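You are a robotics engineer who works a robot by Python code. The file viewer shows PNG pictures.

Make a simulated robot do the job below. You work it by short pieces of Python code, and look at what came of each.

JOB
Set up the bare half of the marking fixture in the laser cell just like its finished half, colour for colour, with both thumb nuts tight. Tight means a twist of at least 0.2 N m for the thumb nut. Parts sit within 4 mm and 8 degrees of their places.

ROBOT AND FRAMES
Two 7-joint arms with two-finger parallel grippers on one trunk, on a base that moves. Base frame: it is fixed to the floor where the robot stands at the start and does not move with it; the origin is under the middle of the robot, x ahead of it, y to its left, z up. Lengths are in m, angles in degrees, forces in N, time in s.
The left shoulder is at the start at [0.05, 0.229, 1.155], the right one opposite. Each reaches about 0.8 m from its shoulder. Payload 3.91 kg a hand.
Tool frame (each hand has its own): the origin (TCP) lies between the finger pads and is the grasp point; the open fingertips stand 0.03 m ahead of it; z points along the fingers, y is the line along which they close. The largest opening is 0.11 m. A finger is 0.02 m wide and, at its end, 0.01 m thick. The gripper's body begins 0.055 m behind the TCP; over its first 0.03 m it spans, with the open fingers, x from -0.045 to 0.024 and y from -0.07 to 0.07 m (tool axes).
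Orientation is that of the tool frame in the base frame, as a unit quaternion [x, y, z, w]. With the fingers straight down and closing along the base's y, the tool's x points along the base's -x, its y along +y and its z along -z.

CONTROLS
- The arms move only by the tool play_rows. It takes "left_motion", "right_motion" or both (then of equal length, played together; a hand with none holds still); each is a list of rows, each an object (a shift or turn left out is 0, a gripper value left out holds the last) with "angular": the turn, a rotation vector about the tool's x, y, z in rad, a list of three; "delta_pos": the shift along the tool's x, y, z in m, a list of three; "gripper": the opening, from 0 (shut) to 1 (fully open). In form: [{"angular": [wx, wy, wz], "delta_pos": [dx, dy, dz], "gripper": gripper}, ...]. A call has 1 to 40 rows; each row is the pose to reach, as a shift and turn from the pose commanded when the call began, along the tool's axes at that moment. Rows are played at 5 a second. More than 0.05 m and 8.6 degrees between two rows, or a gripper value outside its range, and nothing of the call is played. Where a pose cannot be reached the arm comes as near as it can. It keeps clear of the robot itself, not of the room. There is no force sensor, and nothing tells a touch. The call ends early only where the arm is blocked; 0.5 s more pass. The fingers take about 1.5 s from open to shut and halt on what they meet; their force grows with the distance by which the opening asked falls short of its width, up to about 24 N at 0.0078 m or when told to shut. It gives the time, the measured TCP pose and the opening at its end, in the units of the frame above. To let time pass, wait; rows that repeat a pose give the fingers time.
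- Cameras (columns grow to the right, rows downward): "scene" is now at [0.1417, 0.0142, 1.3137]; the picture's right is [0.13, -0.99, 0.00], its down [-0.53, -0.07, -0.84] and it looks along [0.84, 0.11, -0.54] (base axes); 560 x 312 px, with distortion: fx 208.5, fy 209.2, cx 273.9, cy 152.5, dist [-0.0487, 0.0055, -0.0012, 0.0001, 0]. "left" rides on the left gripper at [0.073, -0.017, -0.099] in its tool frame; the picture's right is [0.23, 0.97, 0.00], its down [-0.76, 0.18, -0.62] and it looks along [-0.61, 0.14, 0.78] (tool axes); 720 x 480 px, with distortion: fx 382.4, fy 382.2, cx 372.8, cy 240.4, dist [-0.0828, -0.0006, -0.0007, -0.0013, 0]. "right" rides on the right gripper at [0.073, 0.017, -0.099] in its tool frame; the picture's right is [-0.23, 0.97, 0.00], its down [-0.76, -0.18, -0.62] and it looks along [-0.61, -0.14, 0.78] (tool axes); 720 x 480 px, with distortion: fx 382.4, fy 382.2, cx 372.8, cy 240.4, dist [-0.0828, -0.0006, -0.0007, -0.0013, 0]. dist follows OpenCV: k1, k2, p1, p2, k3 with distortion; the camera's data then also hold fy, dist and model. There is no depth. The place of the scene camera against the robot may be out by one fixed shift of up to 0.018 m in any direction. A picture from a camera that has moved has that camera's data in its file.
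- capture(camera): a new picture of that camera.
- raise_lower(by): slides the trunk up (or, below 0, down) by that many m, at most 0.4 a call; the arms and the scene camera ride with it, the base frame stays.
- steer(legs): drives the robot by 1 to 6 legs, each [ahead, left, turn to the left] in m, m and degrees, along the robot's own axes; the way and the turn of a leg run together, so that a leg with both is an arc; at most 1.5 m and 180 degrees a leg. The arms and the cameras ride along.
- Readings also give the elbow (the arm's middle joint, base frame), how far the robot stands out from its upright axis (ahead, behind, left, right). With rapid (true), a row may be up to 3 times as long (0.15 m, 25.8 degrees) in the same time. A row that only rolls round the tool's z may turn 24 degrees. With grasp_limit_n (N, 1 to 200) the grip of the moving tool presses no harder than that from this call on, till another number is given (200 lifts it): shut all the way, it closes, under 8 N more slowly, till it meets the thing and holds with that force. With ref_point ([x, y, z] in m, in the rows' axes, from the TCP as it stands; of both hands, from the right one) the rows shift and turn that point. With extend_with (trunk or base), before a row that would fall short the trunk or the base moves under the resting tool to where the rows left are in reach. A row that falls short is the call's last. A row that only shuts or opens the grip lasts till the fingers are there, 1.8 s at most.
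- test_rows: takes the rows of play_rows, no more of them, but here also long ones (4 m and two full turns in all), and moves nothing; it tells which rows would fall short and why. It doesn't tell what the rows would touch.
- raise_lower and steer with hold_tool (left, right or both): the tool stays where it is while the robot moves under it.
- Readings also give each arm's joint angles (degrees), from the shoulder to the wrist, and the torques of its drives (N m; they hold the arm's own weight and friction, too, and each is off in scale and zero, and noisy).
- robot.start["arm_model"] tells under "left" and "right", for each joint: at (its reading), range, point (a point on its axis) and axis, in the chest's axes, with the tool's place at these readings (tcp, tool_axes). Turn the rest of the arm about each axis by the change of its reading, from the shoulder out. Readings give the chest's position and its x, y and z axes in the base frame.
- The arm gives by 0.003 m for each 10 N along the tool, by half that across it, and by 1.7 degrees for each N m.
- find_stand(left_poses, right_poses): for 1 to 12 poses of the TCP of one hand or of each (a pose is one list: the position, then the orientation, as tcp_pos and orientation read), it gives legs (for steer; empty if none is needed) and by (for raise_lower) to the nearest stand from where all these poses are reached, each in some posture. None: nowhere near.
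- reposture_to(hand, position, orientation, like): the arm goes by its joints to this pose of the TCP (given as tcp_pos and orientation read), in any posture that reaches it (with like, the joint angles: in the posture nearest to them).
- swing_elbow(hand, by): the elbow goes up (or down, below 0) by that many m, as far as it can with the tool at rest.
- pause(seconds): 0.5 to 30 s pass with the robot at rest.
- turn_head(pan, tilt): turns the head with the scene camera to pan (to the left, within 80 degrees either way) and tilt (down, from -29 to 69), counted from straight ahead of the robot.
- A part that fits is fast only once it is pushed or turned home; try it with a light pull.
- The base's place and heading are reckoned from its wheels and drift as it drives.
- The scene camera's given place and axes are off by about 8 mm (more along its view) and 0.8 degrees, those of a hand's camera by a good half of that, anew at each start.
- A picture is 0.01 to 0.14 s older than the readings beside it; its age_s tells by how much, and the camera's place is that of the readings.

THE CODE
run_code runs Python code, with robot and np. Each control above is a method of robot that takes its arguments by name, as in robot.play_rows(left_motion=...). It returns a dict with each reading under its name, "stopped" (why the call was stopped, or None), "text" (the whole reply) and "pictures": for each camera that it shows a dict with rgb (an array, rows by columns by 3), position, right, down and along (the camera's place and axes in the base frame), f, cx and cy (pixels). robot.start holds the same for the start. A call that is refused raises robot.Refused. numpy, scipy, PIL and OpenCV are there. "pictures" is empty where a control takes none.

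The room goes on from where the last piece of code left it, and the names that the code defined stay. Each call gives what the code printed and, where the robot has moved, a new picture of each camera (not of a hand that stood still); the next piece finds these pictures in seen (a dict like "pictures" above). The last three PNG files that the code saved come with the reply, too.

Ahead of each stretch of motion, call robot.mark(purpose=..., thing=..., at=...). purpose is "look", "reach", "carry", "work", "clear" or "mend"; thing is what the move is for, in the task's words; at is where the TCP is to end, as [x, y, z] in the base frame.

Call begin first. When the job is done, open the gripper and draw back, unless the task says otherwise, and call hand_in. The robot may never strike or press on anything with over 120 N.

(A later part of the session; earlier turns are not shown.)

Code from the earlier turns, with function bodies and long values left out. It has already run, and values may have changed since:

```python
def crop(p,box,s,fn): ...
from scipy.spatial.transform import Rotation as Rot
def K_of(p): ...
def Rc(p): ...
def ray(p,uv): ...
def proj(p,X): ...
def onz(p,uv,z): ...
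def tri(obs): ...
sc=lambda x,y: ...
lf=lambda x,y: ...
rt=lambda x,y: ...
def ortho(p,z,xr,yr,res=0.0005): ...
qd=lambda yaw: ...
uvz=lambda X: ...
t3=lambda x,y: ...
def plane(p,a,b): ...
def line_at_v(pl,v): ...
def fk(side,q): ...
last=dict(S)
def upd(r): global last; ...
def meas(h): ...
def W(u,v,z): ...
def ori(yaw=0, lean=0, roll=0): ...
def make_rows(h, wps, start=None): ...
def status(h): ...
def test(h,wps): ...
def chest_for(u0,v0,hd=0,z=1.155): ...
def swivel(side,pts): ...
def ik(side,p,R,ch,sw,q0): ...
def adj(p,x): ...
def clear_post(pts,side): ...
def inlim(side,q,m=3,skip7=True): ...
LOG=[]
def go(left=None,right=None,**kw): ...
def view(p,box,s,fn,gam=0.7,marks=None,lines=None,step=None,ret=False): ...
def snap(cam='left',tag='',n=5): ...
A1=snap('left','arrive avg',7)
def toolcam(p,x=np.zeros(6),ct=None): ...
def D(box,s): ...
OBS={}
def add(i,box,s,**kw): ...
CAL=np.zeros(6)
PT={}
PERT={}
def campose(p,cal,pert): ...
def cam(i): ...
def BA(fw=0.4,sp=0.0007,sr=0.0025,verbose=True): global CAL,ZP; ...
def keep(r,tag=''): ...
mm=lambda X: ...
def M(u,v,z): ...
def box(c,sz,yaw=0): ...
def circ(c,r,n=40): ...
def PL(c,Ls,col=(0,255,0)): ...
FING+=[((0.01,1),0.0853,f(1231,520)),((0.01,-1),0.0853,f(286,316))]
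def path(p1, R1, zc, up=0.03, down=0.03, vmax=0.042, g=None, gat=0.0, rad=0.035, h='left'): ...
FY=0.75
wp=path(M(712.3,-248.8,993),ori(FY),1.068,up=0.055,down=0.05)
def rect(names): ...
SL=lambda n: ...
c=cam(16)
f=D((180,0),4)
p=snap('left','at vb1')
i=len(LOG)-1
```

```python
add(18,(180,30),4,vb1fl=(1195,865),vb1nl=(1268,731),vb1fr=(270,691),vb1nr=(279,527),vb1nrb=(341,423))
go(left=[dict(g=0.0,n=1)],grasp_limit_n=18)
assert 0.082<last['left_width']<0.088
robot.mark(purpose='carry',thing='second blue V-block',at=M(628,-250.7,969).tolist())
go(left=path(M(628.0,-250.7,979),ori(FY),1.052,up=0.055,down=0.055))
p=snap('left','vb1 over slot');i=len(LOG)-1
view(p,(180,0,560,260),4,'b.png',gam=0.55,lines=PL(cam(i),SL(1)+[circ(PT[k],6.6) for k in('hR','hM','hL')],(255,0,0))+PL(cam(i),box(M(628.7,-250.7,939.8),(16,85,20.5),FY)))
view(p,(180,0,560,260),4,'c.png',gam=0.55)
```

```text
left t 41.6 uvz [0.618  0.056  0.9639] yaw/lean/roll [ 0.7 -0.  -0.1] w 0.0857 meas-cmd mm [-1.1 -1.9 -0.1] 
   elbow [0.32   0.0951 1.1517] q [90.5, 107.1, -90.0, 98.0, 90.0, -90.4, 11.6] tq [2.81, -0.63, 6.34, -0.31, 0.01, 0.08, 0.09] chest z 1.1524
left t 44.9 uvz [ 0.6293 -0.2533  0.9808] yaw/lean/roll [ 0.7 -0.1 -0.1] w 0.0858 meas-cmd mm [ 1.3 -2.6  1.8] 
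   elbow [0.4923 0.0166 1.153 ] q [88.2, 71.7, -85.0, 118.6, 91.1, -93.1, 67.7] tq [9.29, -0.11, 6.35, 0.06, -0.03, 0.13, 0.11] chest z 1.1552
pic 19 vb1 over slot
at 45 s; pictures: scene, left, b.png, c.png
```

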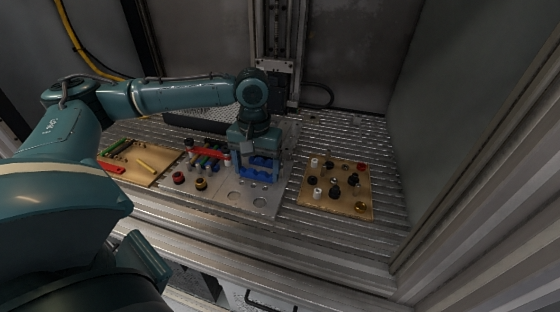

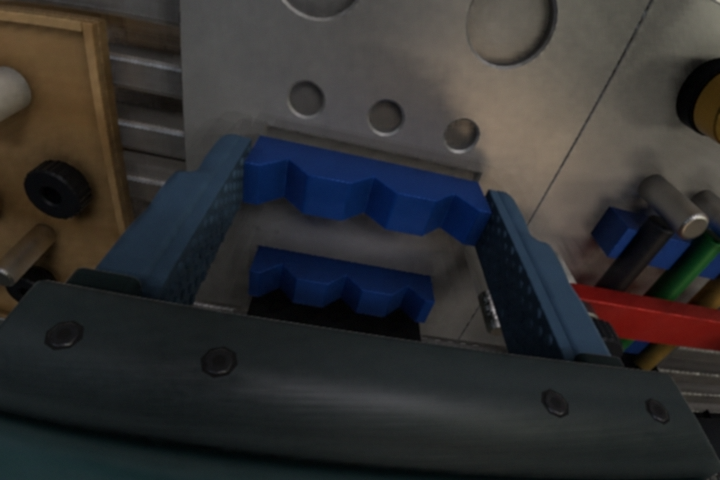

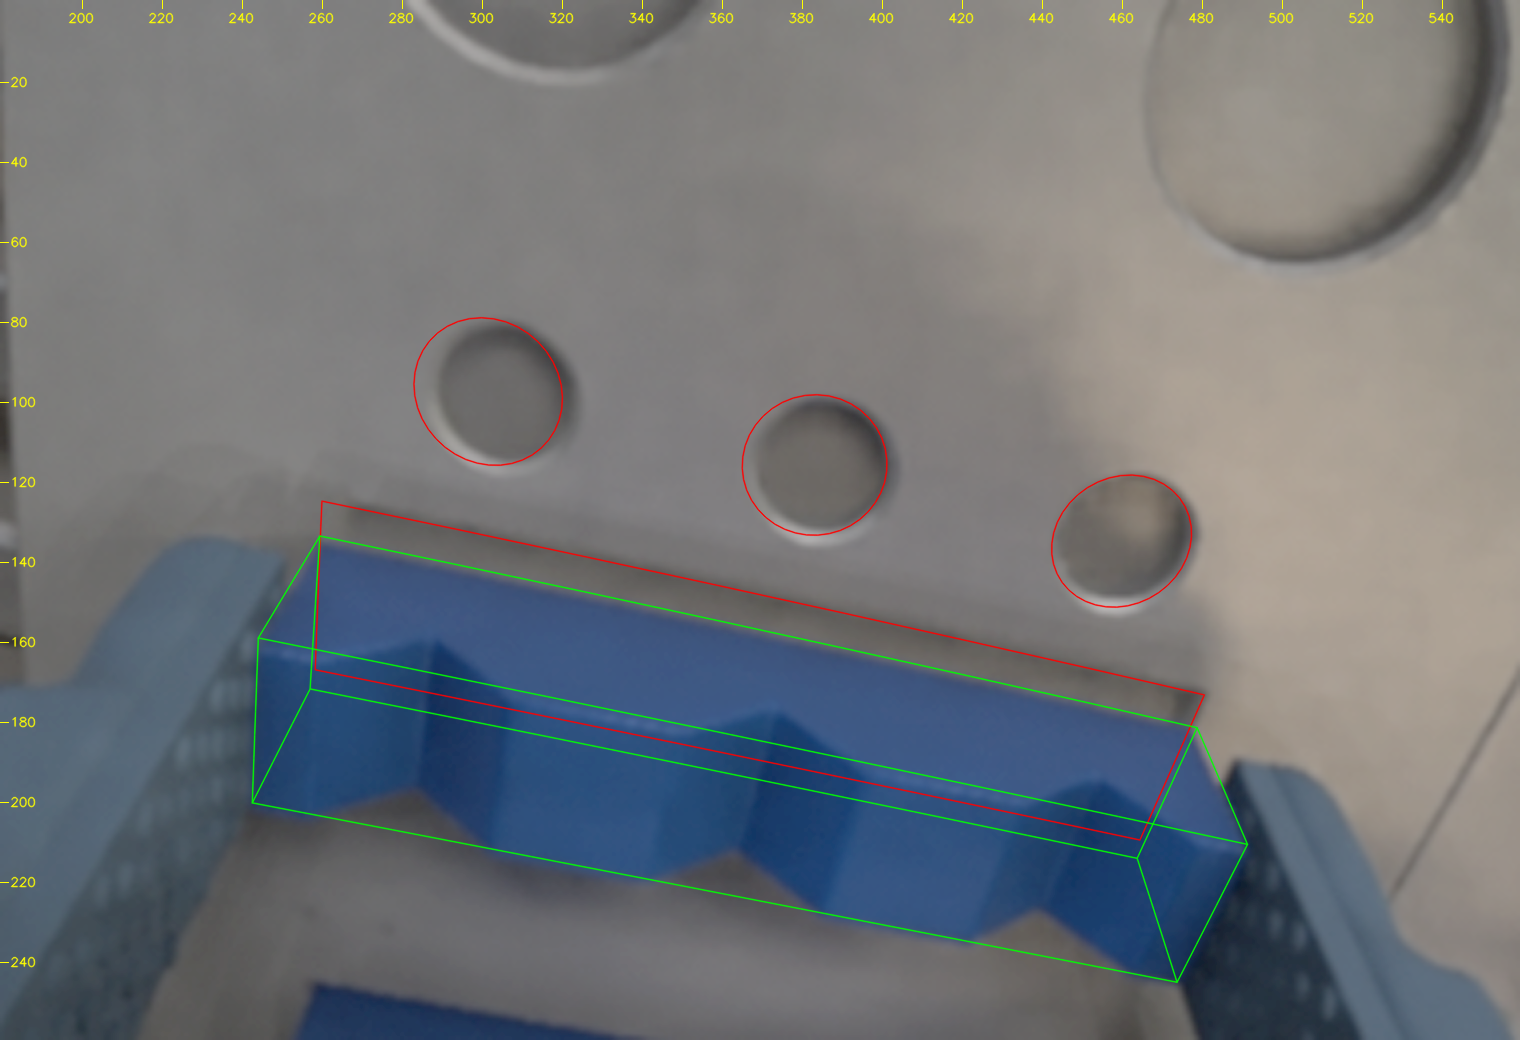

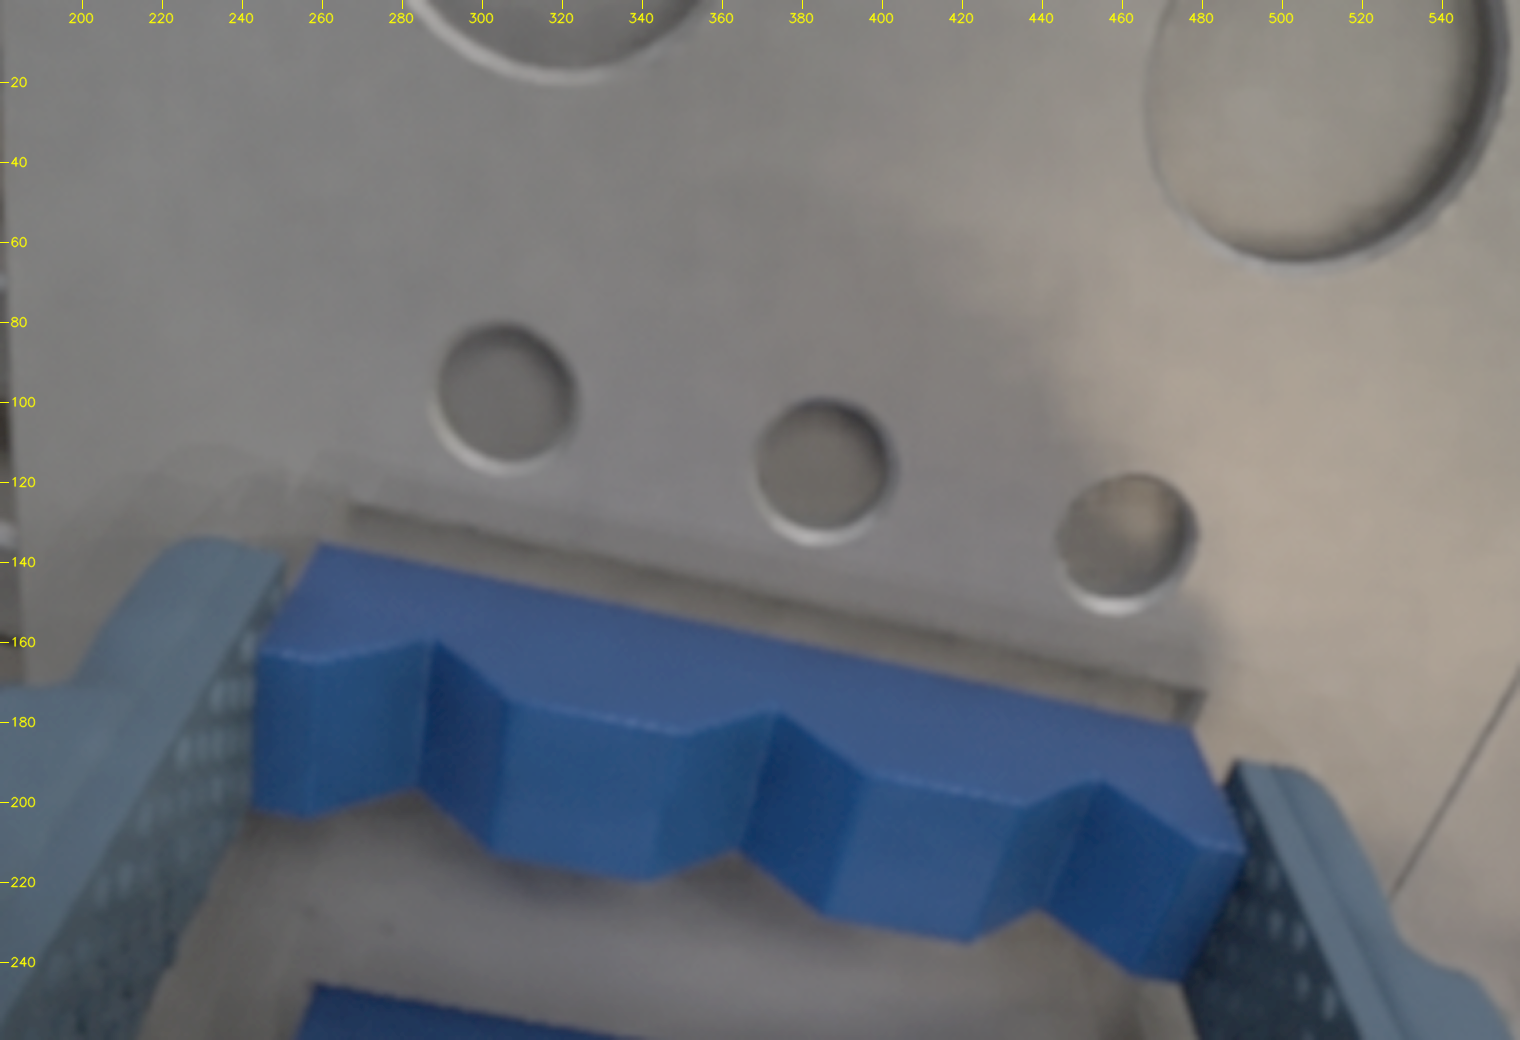

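```python
add(19,(180,0),4,hR=(505,398),hM=(825,470),hL=(1128,544),s1nr=(343,501),s1nl=(1209,691))
OBS[19].update(fp1=(695,226))
BA(verbose=False)
def inhand(i,X):
    # world point (cmd frame of picture i) of a thing that rides with the tool, corrected by the picture's perturbation
    pc,R=LOG[i]['cmd'];pe=PERT.get(i,np.zeros(6));return pc+pe[:3]+Rot.from_rotvec(pe[3:]).apply(X-pc)
c=cam(19);f=D((180,0),4);zb=0.9398+PERT[19][2]
for dz in(-1,0,1):
    a,b=onz(c,f(318,542),zb+dz/1e3),onz(c,f(1191,728),zb+dz/1e3);print(dz,mm(a),mm(b),np.linalg.norm(a-b))
print([mm(onz(c,f(*a),zb+.0205)) for a in[(255,650),(1246,848),(1182,983),(252,808)]])
for k in['s1nr','s1nl','s1fr','s1fl','hR','hM','hL']: print(k,mm(PT[k]))
```

```text
CAL mm [-3.0474  2.1208  7.0017] deg [ 0.0523  0.0465 -0.1692] sd [0.4516 0.3937 0.4992] [0.1645 0.1303 0.1109] plate [ 0.9337 -0.0004  0.0003] 0.0010539734554320876
finger res [-0.9 -0.1  0.3  1.  -0.  -0.7 -0.5  1.2 -0.  -0.7  1.8 -0.3]
6 rms 0.41 pert [0.4 0.9 0.6] [-0.04  0.05 -0.08] {'studR': [-0.3, 1.6]}
7 rms 0.43 pert [ 0.1 -0.4 -2.6] [ 0.18 -0.05  0.2 ] {'vb1fl': [-0.1, -1.2]}
8 rms 0.33 pert [-0.8 -0.7  0.3] [-0.51  0.04 -0.03] {}
9 rms 0.34 pert [ 0.6  0.4 -0.3] [ 0.03  0.01 -0.08] {}
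10 rms 0.14 pert [-0.   0.4  0.2] [ 0.02 -0.04  0.07] {}
12 rms 0.39 pert [ 0.5  0.3 -0.1] [-0.01 -0.1  -0.09] {'cBR': [0.0, -1.1]}
14 rms 0.27 pert [-0.4 -0.   0.7] [-0.01  0.02  0.1 ] {}
15 rms 0.31 pert [ 1.   0.3 -0.5] [-0.04 -0.04  0.14] {}
16 rms 0.43 pert [-0.2  0.7 -0.6] [ 0.01 -0.03  0.03] {'s1fl': [-0.0, -1.4]}
18 rms 0.32 pert [-0.7 -1.4  0. ] [ 0.1   0.01 -0.16] {}
19 rms 0.17 pert [-0.4 -1.   1.2] [ 0.03  0.04 -0.07] {}
-1 [ 621.9 -294.6  940. ] [ 620.5 -209.4  940. ] 0.0852405629718192
0 [ 621.4 -294.4  941. ] [ 620.1 -209.8  941. ] 0.08459594794959434
1 [ 620.9 -294.2  942. ] [ 619.6 -210.2  942. ] 0.08395133292736943
[array([ 622. , -294.5,  961.5]), array([ 620.3, -209.2,  961.5]), array([ 635.9, -208.6,  961.5]), array([ 637.3, -294.1,  961.5])]
s1nr [ 620.3 -293.9  933.7]
s1nl [ 619.1 -206.5  933.8]
s1fr [ 638.4 -293.6  933.7]
s1fl [ 637.3 -206.   933.7]
hR [ 607.  -280.4  933.7]
hM [ 606.4 -250.6  933.8]
hL [ 606.2 -220.6  933.7]
at 45 s; pictures: none, as the robot has not moved
```

```python
go(left=[dict(p=M(627.9,-248.9,976),R=ori(0.6),n=2),dict(p=M(627.9,-248.9,967.8),v=0.003),dict(n=1)])
p=snap('left','vb1 seated');i=len(LOG)-1
view(p,(180,0,560,330),4,'a.png',gam=0.55,lines=PL(cam(i),[circ(PT[k],6.6) for k in('hR','hM','hL')],(255,0,0)))
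```

```text
left t 46.2 uvz [ 0.6288 -0.2509  0.9698] yaw/lean/roll [ 0.7 -0.   0. ] w 0.0856 meas-cmd mm [ 0.9 -2.   2. ] 
   elbow [0.4888 0.0153 1.151 ] q [86.8, 72.0, -85.6, 118.6, 89.8, -91.6, 67.3] tq [7.41, 0.26, 5.03, -0.79, -0.13, 0.23, 0.05] chest z 1.1553
pic 20 vb1 seated
at 46 s; pictures: scene, left, a.png
```

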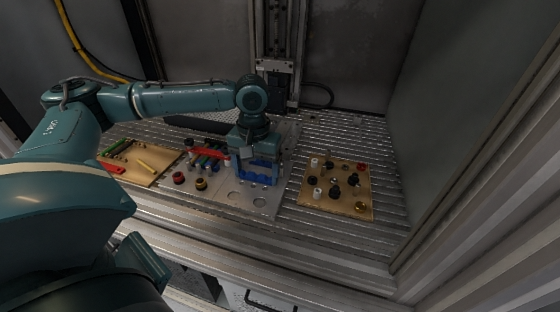

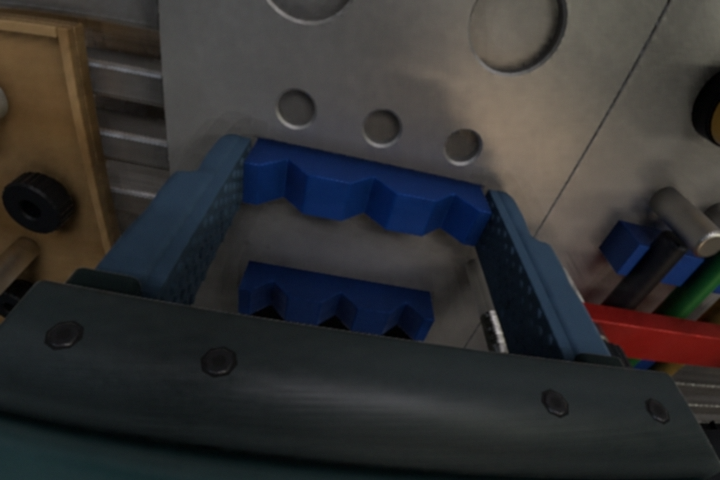

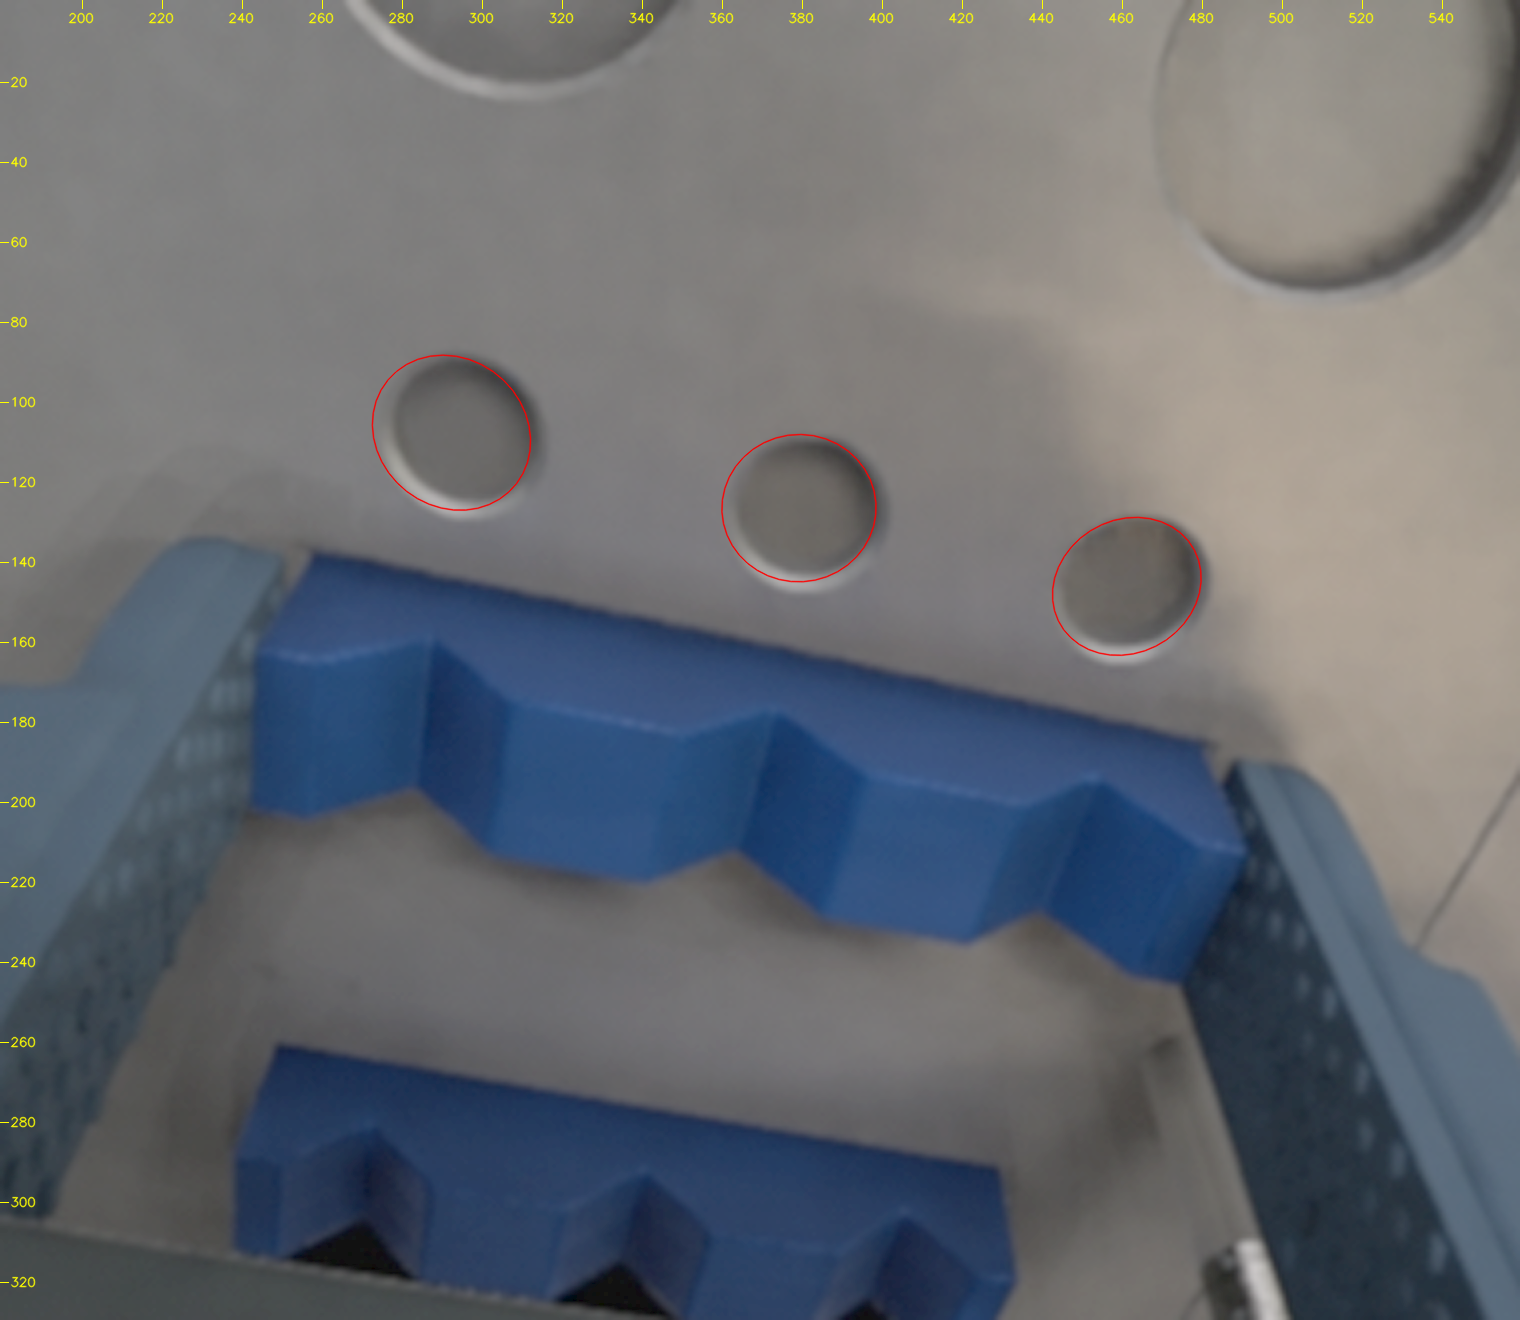

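```python
add(20,(180,0),4,hR=(464,437),hM=(807,513),hL=(1134,590))
robot.mark(purpose='clear',thing='second blue V-block',at=M(627.9,-248.9,1030).tolist())
go(left=[dict(g=0.10,n=1)])
robot.mark(purpose='reach',thing='steel pin',at=M(708,-405.7,977).tolist())
go(left=path(M(708,-405.7,1012),ori(0),1.042,up=0.05,down=0.005,g=0.04,gat=0.3))
p=snap('left','over p2');i=len(LOG)-1
view(p,(0,0,720,330),2.2,'a.png',gam=0.55)
view(p,(240,0,520,260),5,'b.png',gam=0.55,lines=PL(cam(i),[circ(M(708,-405.7,960),5.25),circ(M(708,-405.7,925),5.25)]))
```

```text
left t 46.8 uvz [ 0.6298 -0.25    0.968 ] yaw/lean/roll [ 0.7 -0.   0. ] w 0.0998 meas-cmd mm [ 1.9 -1.1  0.2] 
   elbow [0.4907 0.018  1.1489] q [86.6, 72.2, -85.7, 118.5, 89.6, -91.4, 67.1] tq [8.99, 0.87, 6.1, -0.09, 0.04, 0.14, 0.06] chest z 1.1552
left t 49.5 uvz [ 0.7099 -0.4074  1.011 ] yaw/lean/roll [0.2 0.1 0.2] w 0.0508 meas-cmd mm [ 1.9 -1.7 -1. ] 
   elbow [ 0.584  -0.1356  1.1684] q [93.3, 38.5, -86.0, 87.6, 92.2, -96.3, 69.5] tq [15.35, -0.9, 6.42, -0.55, -0.02, -0.02, 0.14] chest z 1.152
pic 21 over p2
at 50 s; pictures: scene, left, a.png, b.png
```

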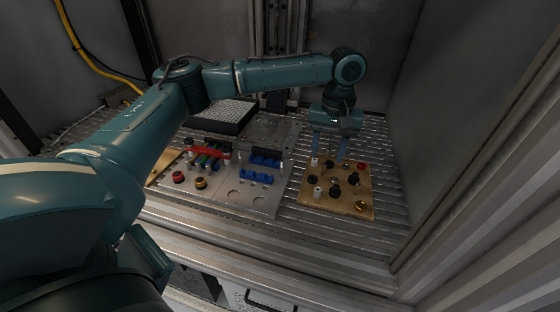

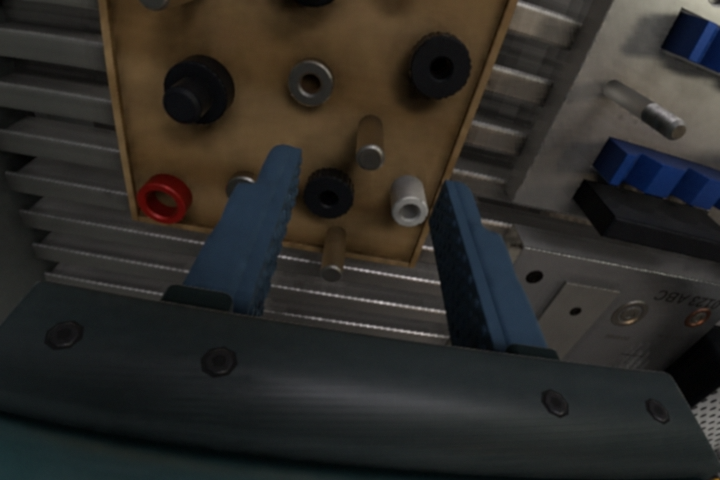

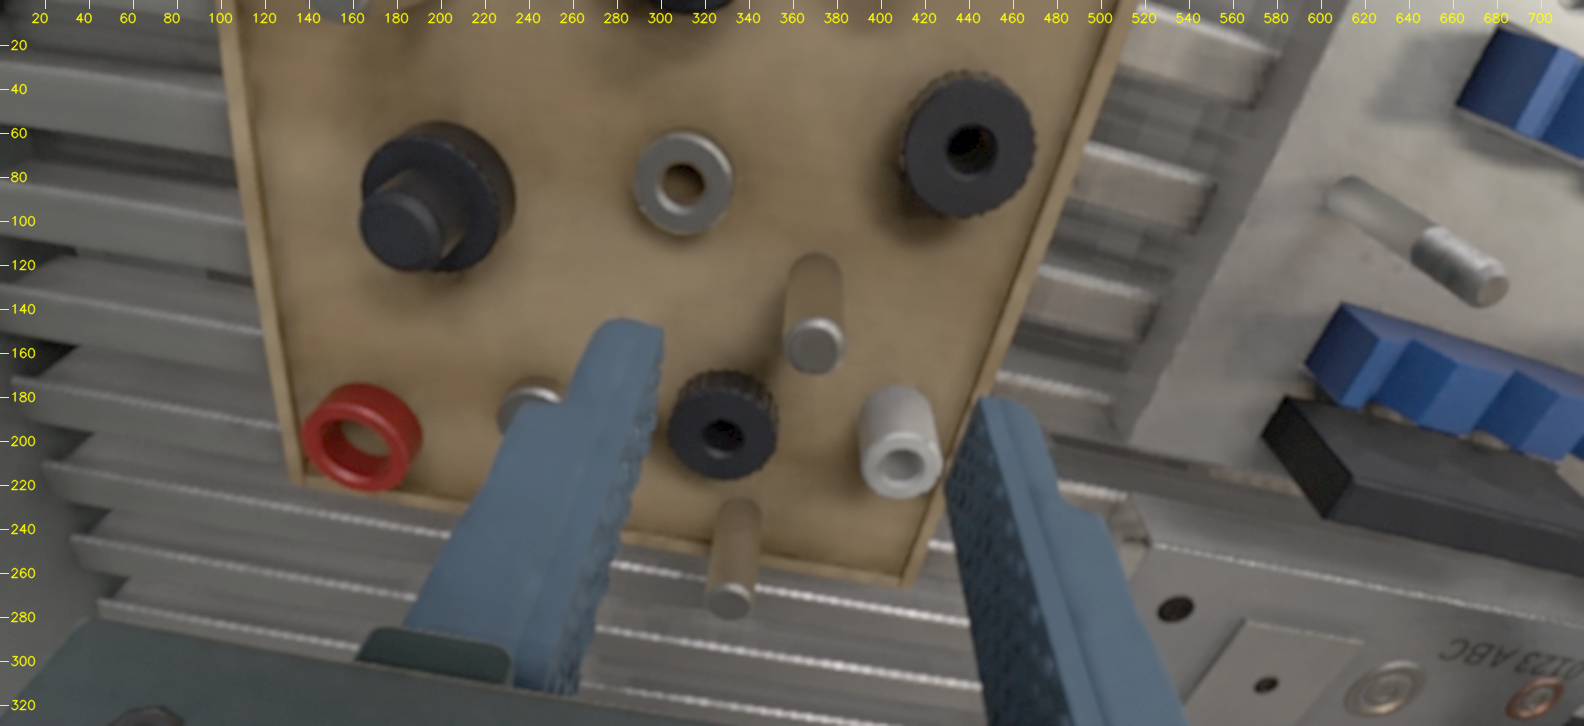

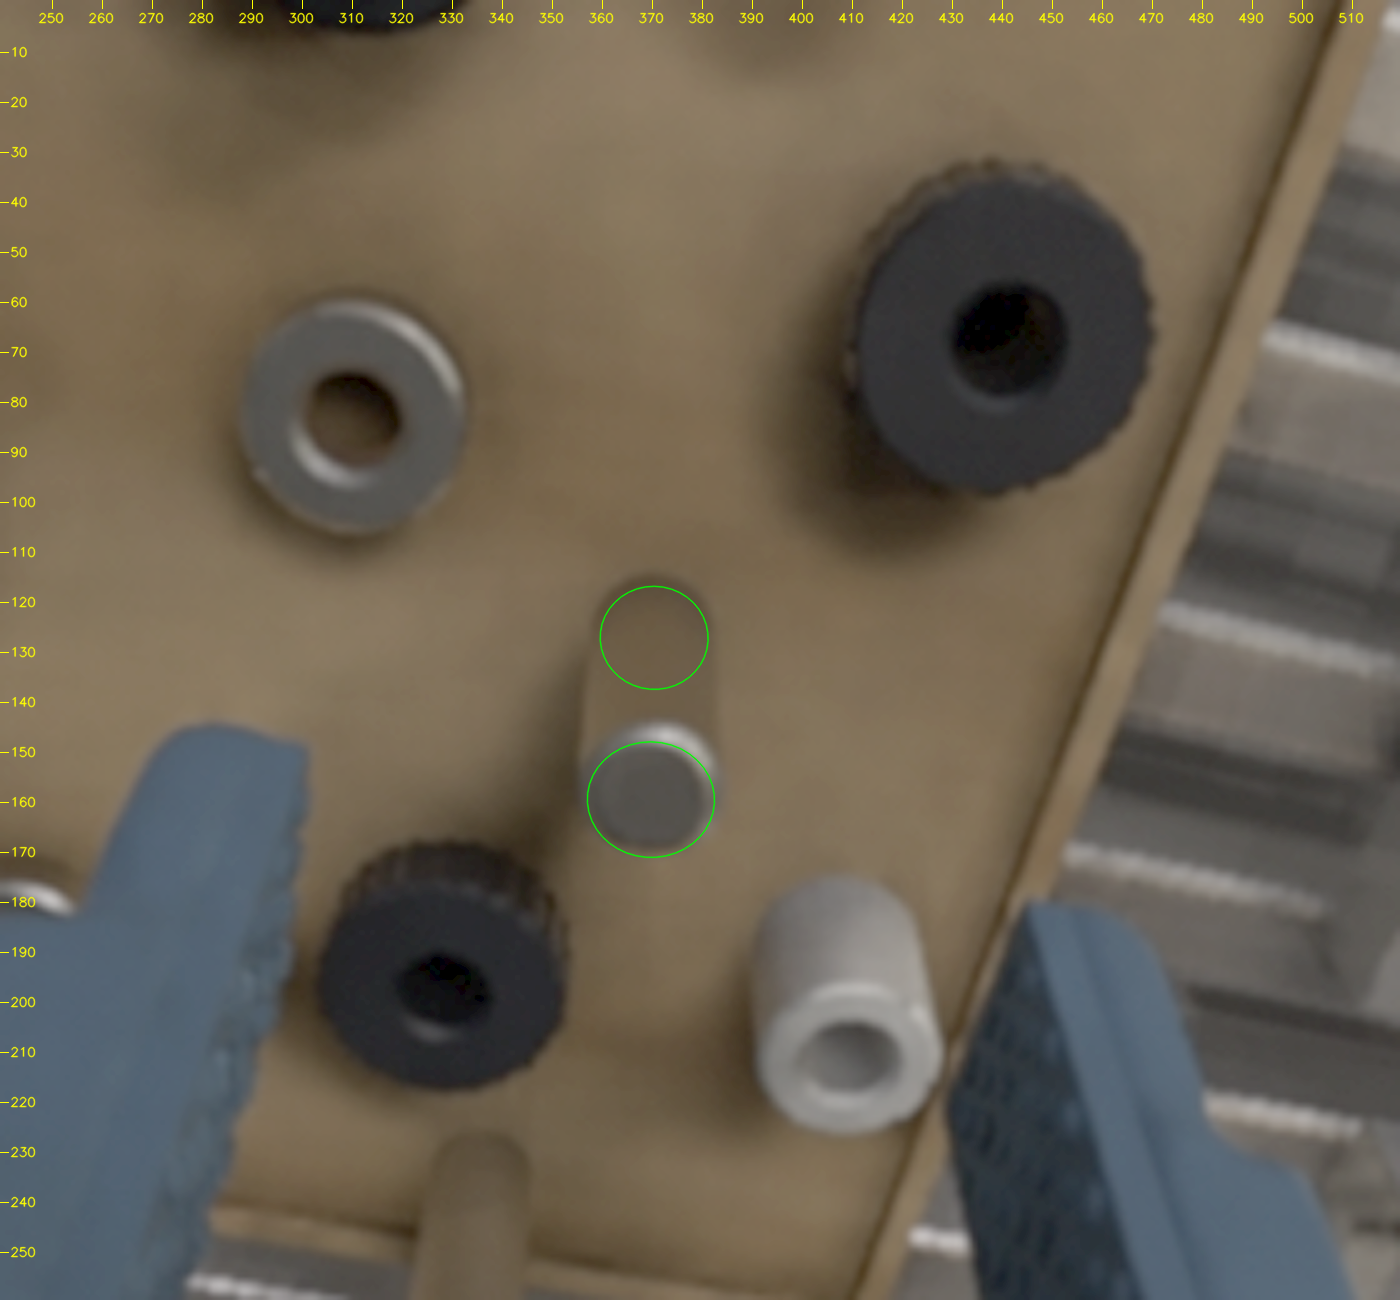

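```python
print(last['left_width'],last['t'],LOG[21]['w'])
r=robot.capture(camera='left');print(r['text'])
add(21,(240,0),5,p2top=(648,793),nutB=(444,995),spA=(848,1063),nutA=(1009,346),wA=(353,425))
add(21,(0,0),2.2,p1top=(730,602),trBL=(908,588),bh=(1175,608),bh2=(1266,685),scr=(1384,689),studR=(1491,289),m2top=(398,231),red=(356,447))
add(6,(100,35),5,nutA=(1040,772),wA=(707,797))
BA(verbose=False)
for k in['p2top','p1top','nutA','nutB','spA','wA','studR','studL','hR','hM','hL','pR','pL']: print(k,mm(PT[k]))
print([ (k,w) for k,w in [(len(x),x[-1].get('g')) for x in [wp]]])
```

```text
0.0508 49.5 0.0508
taken
CAL mm [-3.0185  2.0699  7.0573] deg [ 0.0251  0.0587 -0.168 ] sd [0.4421 0.3703 0.4977] [0.162  0.1216 0.0985] plate [ 0.9332 -0.0003  0.0003] 0.0008741252454678373
finger res [-0.9 -0.1  0.3  1.   0.  -0.8 -0.4  1.2  0.  -0.7  1.8 -0.3]
6 rms 0.4 pert [0.4 0.7 0.4] [ 0.01  0.07 -0.08] {'studR': [-0.6, 1.5]}
7 rms 0.44 pert [ 0.2 -0.4 -2.8] [ 0.22 -0.02  0.22] {'vb1fl': [-0.2, -1.3]}
8 rms 0.34 pert [-0.8 -0.7  0.3] [-0.49  0.04 -0.04] {}
9 rms 0.34 pert [ 0.5  0.4 -0.3] [ 0.03  0.01 -0.08] {}
10 rms 0.14 pert [-0.1  0.4  0.3] [ 0.02 -0.04  0.07] {}
12 rms 0.41 pert [ 0.6  0.5 -0.2] [-0.   -0.12 -0.08] {'cBR': [0.1, -1.2]}
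14 rms 0.27 pert [-0.4  0.   0.8] [-0.01  0.02  0.1 ] {}
15 rms 0.31 pert [ 1.   0.3 -0.4] [-0.04 -0.04  0.14] {}
16 rms 0.48 pert [-0.1  1.  -0.8] [-0.03 -0.04  0.03] {'s1fl': [-0.0, -1.5]}
18 rms 0.33 pert [-0.7 -1.3  0.1] [ 0.11  0.01 -0.18] {}
19 rms 0.17 pert [-0.4 -0.8  0.9] [ 0.04  0.04 -0.07] {}
20 rms 0.11 pert [-0.2 -0.7  0.1] [-0.02  0.01  0.01] {}
21 rms 0.37 pert [-0.2  0.1  0.4] [-0.05 -0.02 -0.01] {'spA': [-0.0, -1.5]}
p2top [ 708.2 -405.8  958.6]
p1top [ 776.3 -410.1  959.4]
nutA [ 671.2 -383.7  937. ]
nutB [ 744.8 -419.   938.1]
spA [ 738.1 -378.5  944.9]
wA [ 693.4 -436.8  928. ]
studR [ 659.3 -305.6  982.3]
studL [ 658.3 -192.7  980.2]
hR [ 607.1 -280.1  933.2]
hM [ 606.6 -250.4  933.2]
hL [ 606.3 -220.3  933.2]
pR [ 564.8 -283.   933.2]
pL [ 564.1 -219.2  933.2]
[(18, None)]
at 50 s; pictures: none, as the robot has not moved
```

```python
tc=toolcam(A1,CAL)
for w in(0.04,0.0508): print(w,proj(tc,np.array([[0.0096,-w/2,0.0297],[0.0096,w/2,0.0297]])))
p=snap('left','chk',1);view(p,(240,100,520,260),4,'a.png')
```

```text
0.04 [[318.9141 152.0689]
 [429.4161 175.9615]]
0.0508 [[303.3561 148.7939]
 [443.5725 179.1021]]
pic 22 chk
at 50 s; pictures: a.png
```

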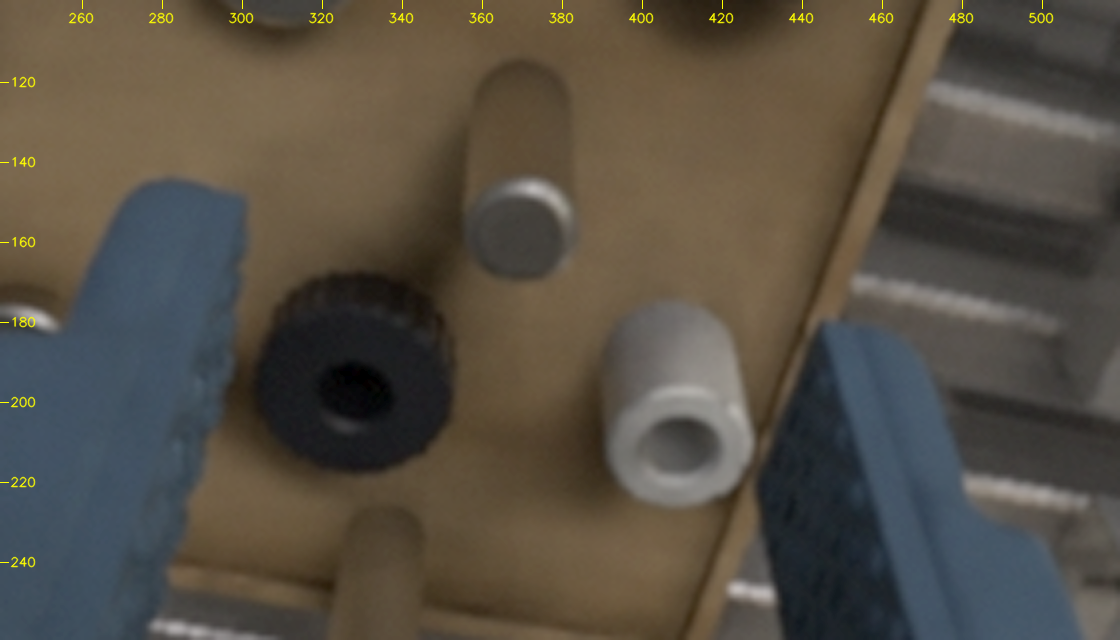

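```python
f=D((240,0),5);FING+=[((0.01,1),0.0508,f(1026,902)),((0.01,-1),0.0508,f(306,744))]
go(left=[dict(p=M(708.0,-405.7,974.5),v=0.008,g=0.028)])
p=snap('left','at p2');i=len(LOG)-1
view(p,(270,100,470,260),6,'a.png',gam=0.55,lines=PL(cam(i),[circ(M(708.2,-405.8,958.8),5),circ(M(708.2,-405.8,923.8),6)]))
```

```text
left t 51.1 uvz [ 0.7095 -0.4064  0.9737] yaw/lean/roll [0.2 0.1 0.1] w 0.0281 meas-cmd mm [ 1.5 -0.7 -0.8] 
   elbow [ 0.5854 -0.134   1.1492] q [89.4, 39.0, -87.0, 88.4, 89.4, -92.7, 69.6] tq [15.12, -0.44, 6.6, -0.17, 0.05, 0.03, 0.07] chest z 1.152
pic 23 at p2
at 51 s; pictures: scene, left, a.png
```

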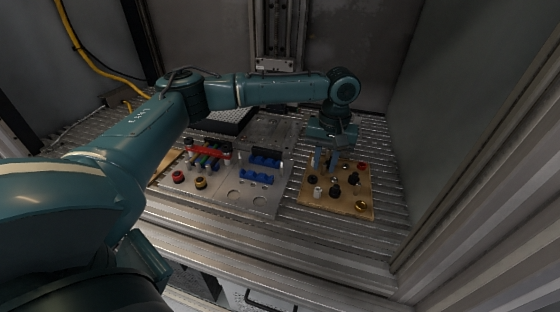

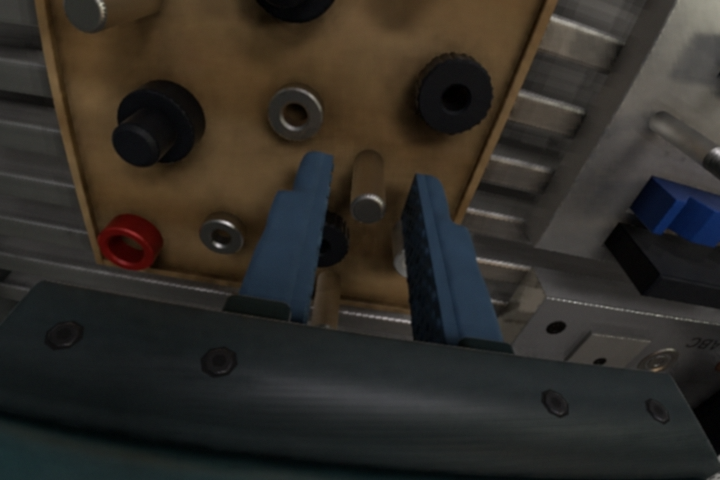

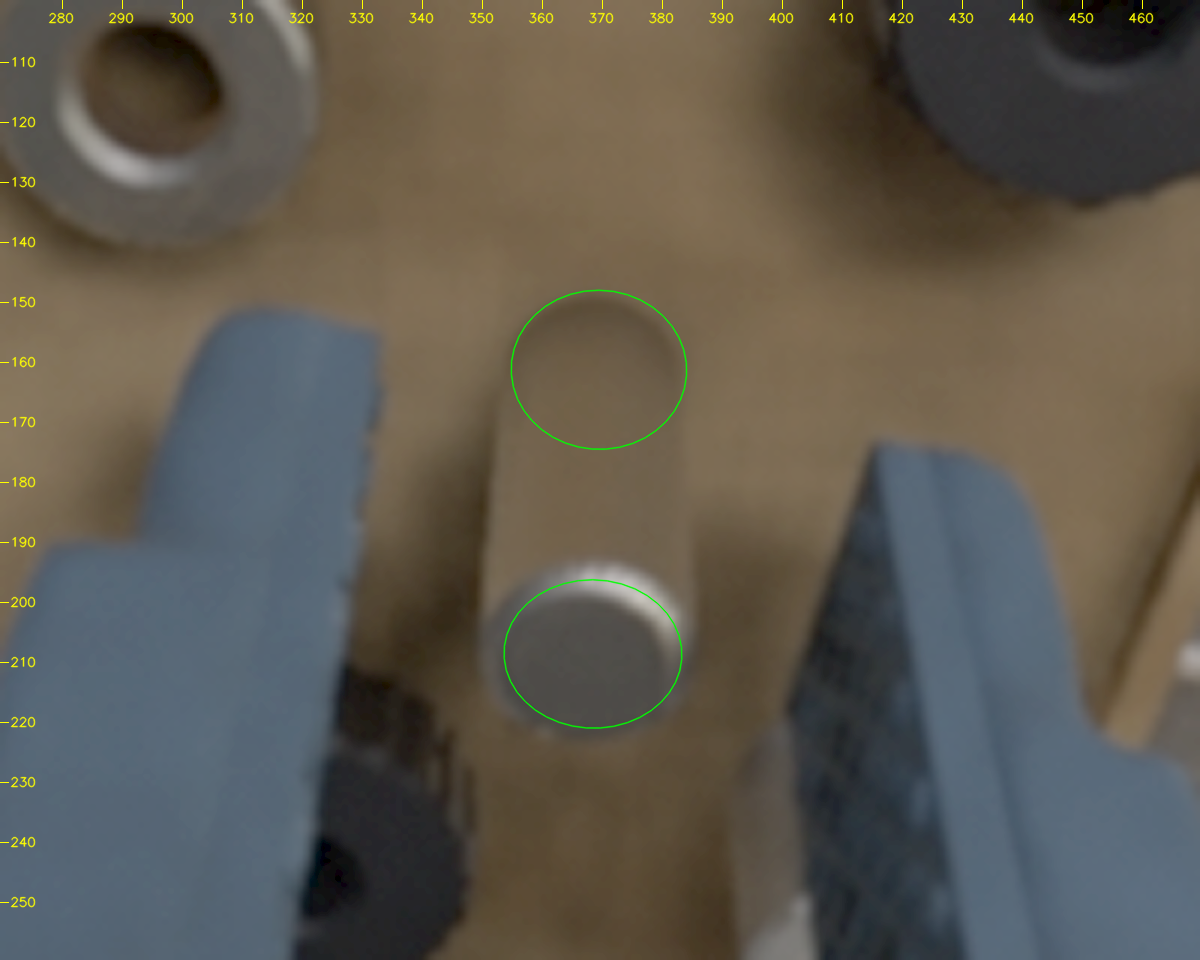

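```python
f=D((270,100),6);FING+=[((0.01,1),0.0281,f(873,442)),((0.01,-1),0.0281,f(379,331))]
add(23,(270,100),6,p2top=(586,657))
go(left=[dict(g=0.0,n=1)],grasp_limit_n=16)
assert 0.008<last['left_width']<0.014
robot.mark(purpose='carry',thing='steel pin',at=M(607,-280.1,979).tolist())
go(left=path(M(607.0,-280.1,989),ori(FY),1.042,up=0.04,down=0.03))
p=snap('left','pin over hR');i=len(LOG)-1
HOL=lambda:[circ(PT[k],6.9) for k in('hR','hM','hL')]+[circ(PT[k],15) for k in('pR','pL')]
view(p,(300,90,540,260),6,'a.png',gam=0.55,lines=PL(cam(i),HOL(),(255,0,0))+PL(cam(i),[circ(M(607.2,-280.1,973.3),5),circ(M(607.2,-280.1,939.3),6)]))
view(p,(300,90,540,260),6,'b.png',gam=0.55)
view(LOG[23],(40,0,520,290),3.2,'c.png',gam=0.55)
```

```text
left t 52.6 uvz [ 0.7095 -0.4065  0.9738] yaw/lean/roll [0.2 0.1 0.1] w 0.0106 meas-cmd mm [ 1.5 -0.8 -0.7] 
   elbow [ 0.5854 -0.134   1.1492] q [89.4, 39.0, -87.0, 88.4, 89.4, -92.7, 69.6] tq [14.94, -0.34, 6.36, -0.33, 0.1, 0.07, 0.08] chest z 1.152
left t 55.3 uvz [ 0.6078 -0.2821  0.9898] yaw/lean/roll [ 0.8 -0.2  0. ] w 0.0106 meas-cmd mm [ 0.8 -2.   0.8] 
   elbow [0.5054 0.0006 1.1555] q [89.9, 67.8, -84.8, 122.0, 92.8, -94.5, 75.0] tq [9.56, 0.03, 6.09, -0.33, -0.04, 0.11, 0.2] chest z 1.1543
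pic 24 pin over hR
at 55 s; pictures: scene, left, a.png, b.png, c.png
```

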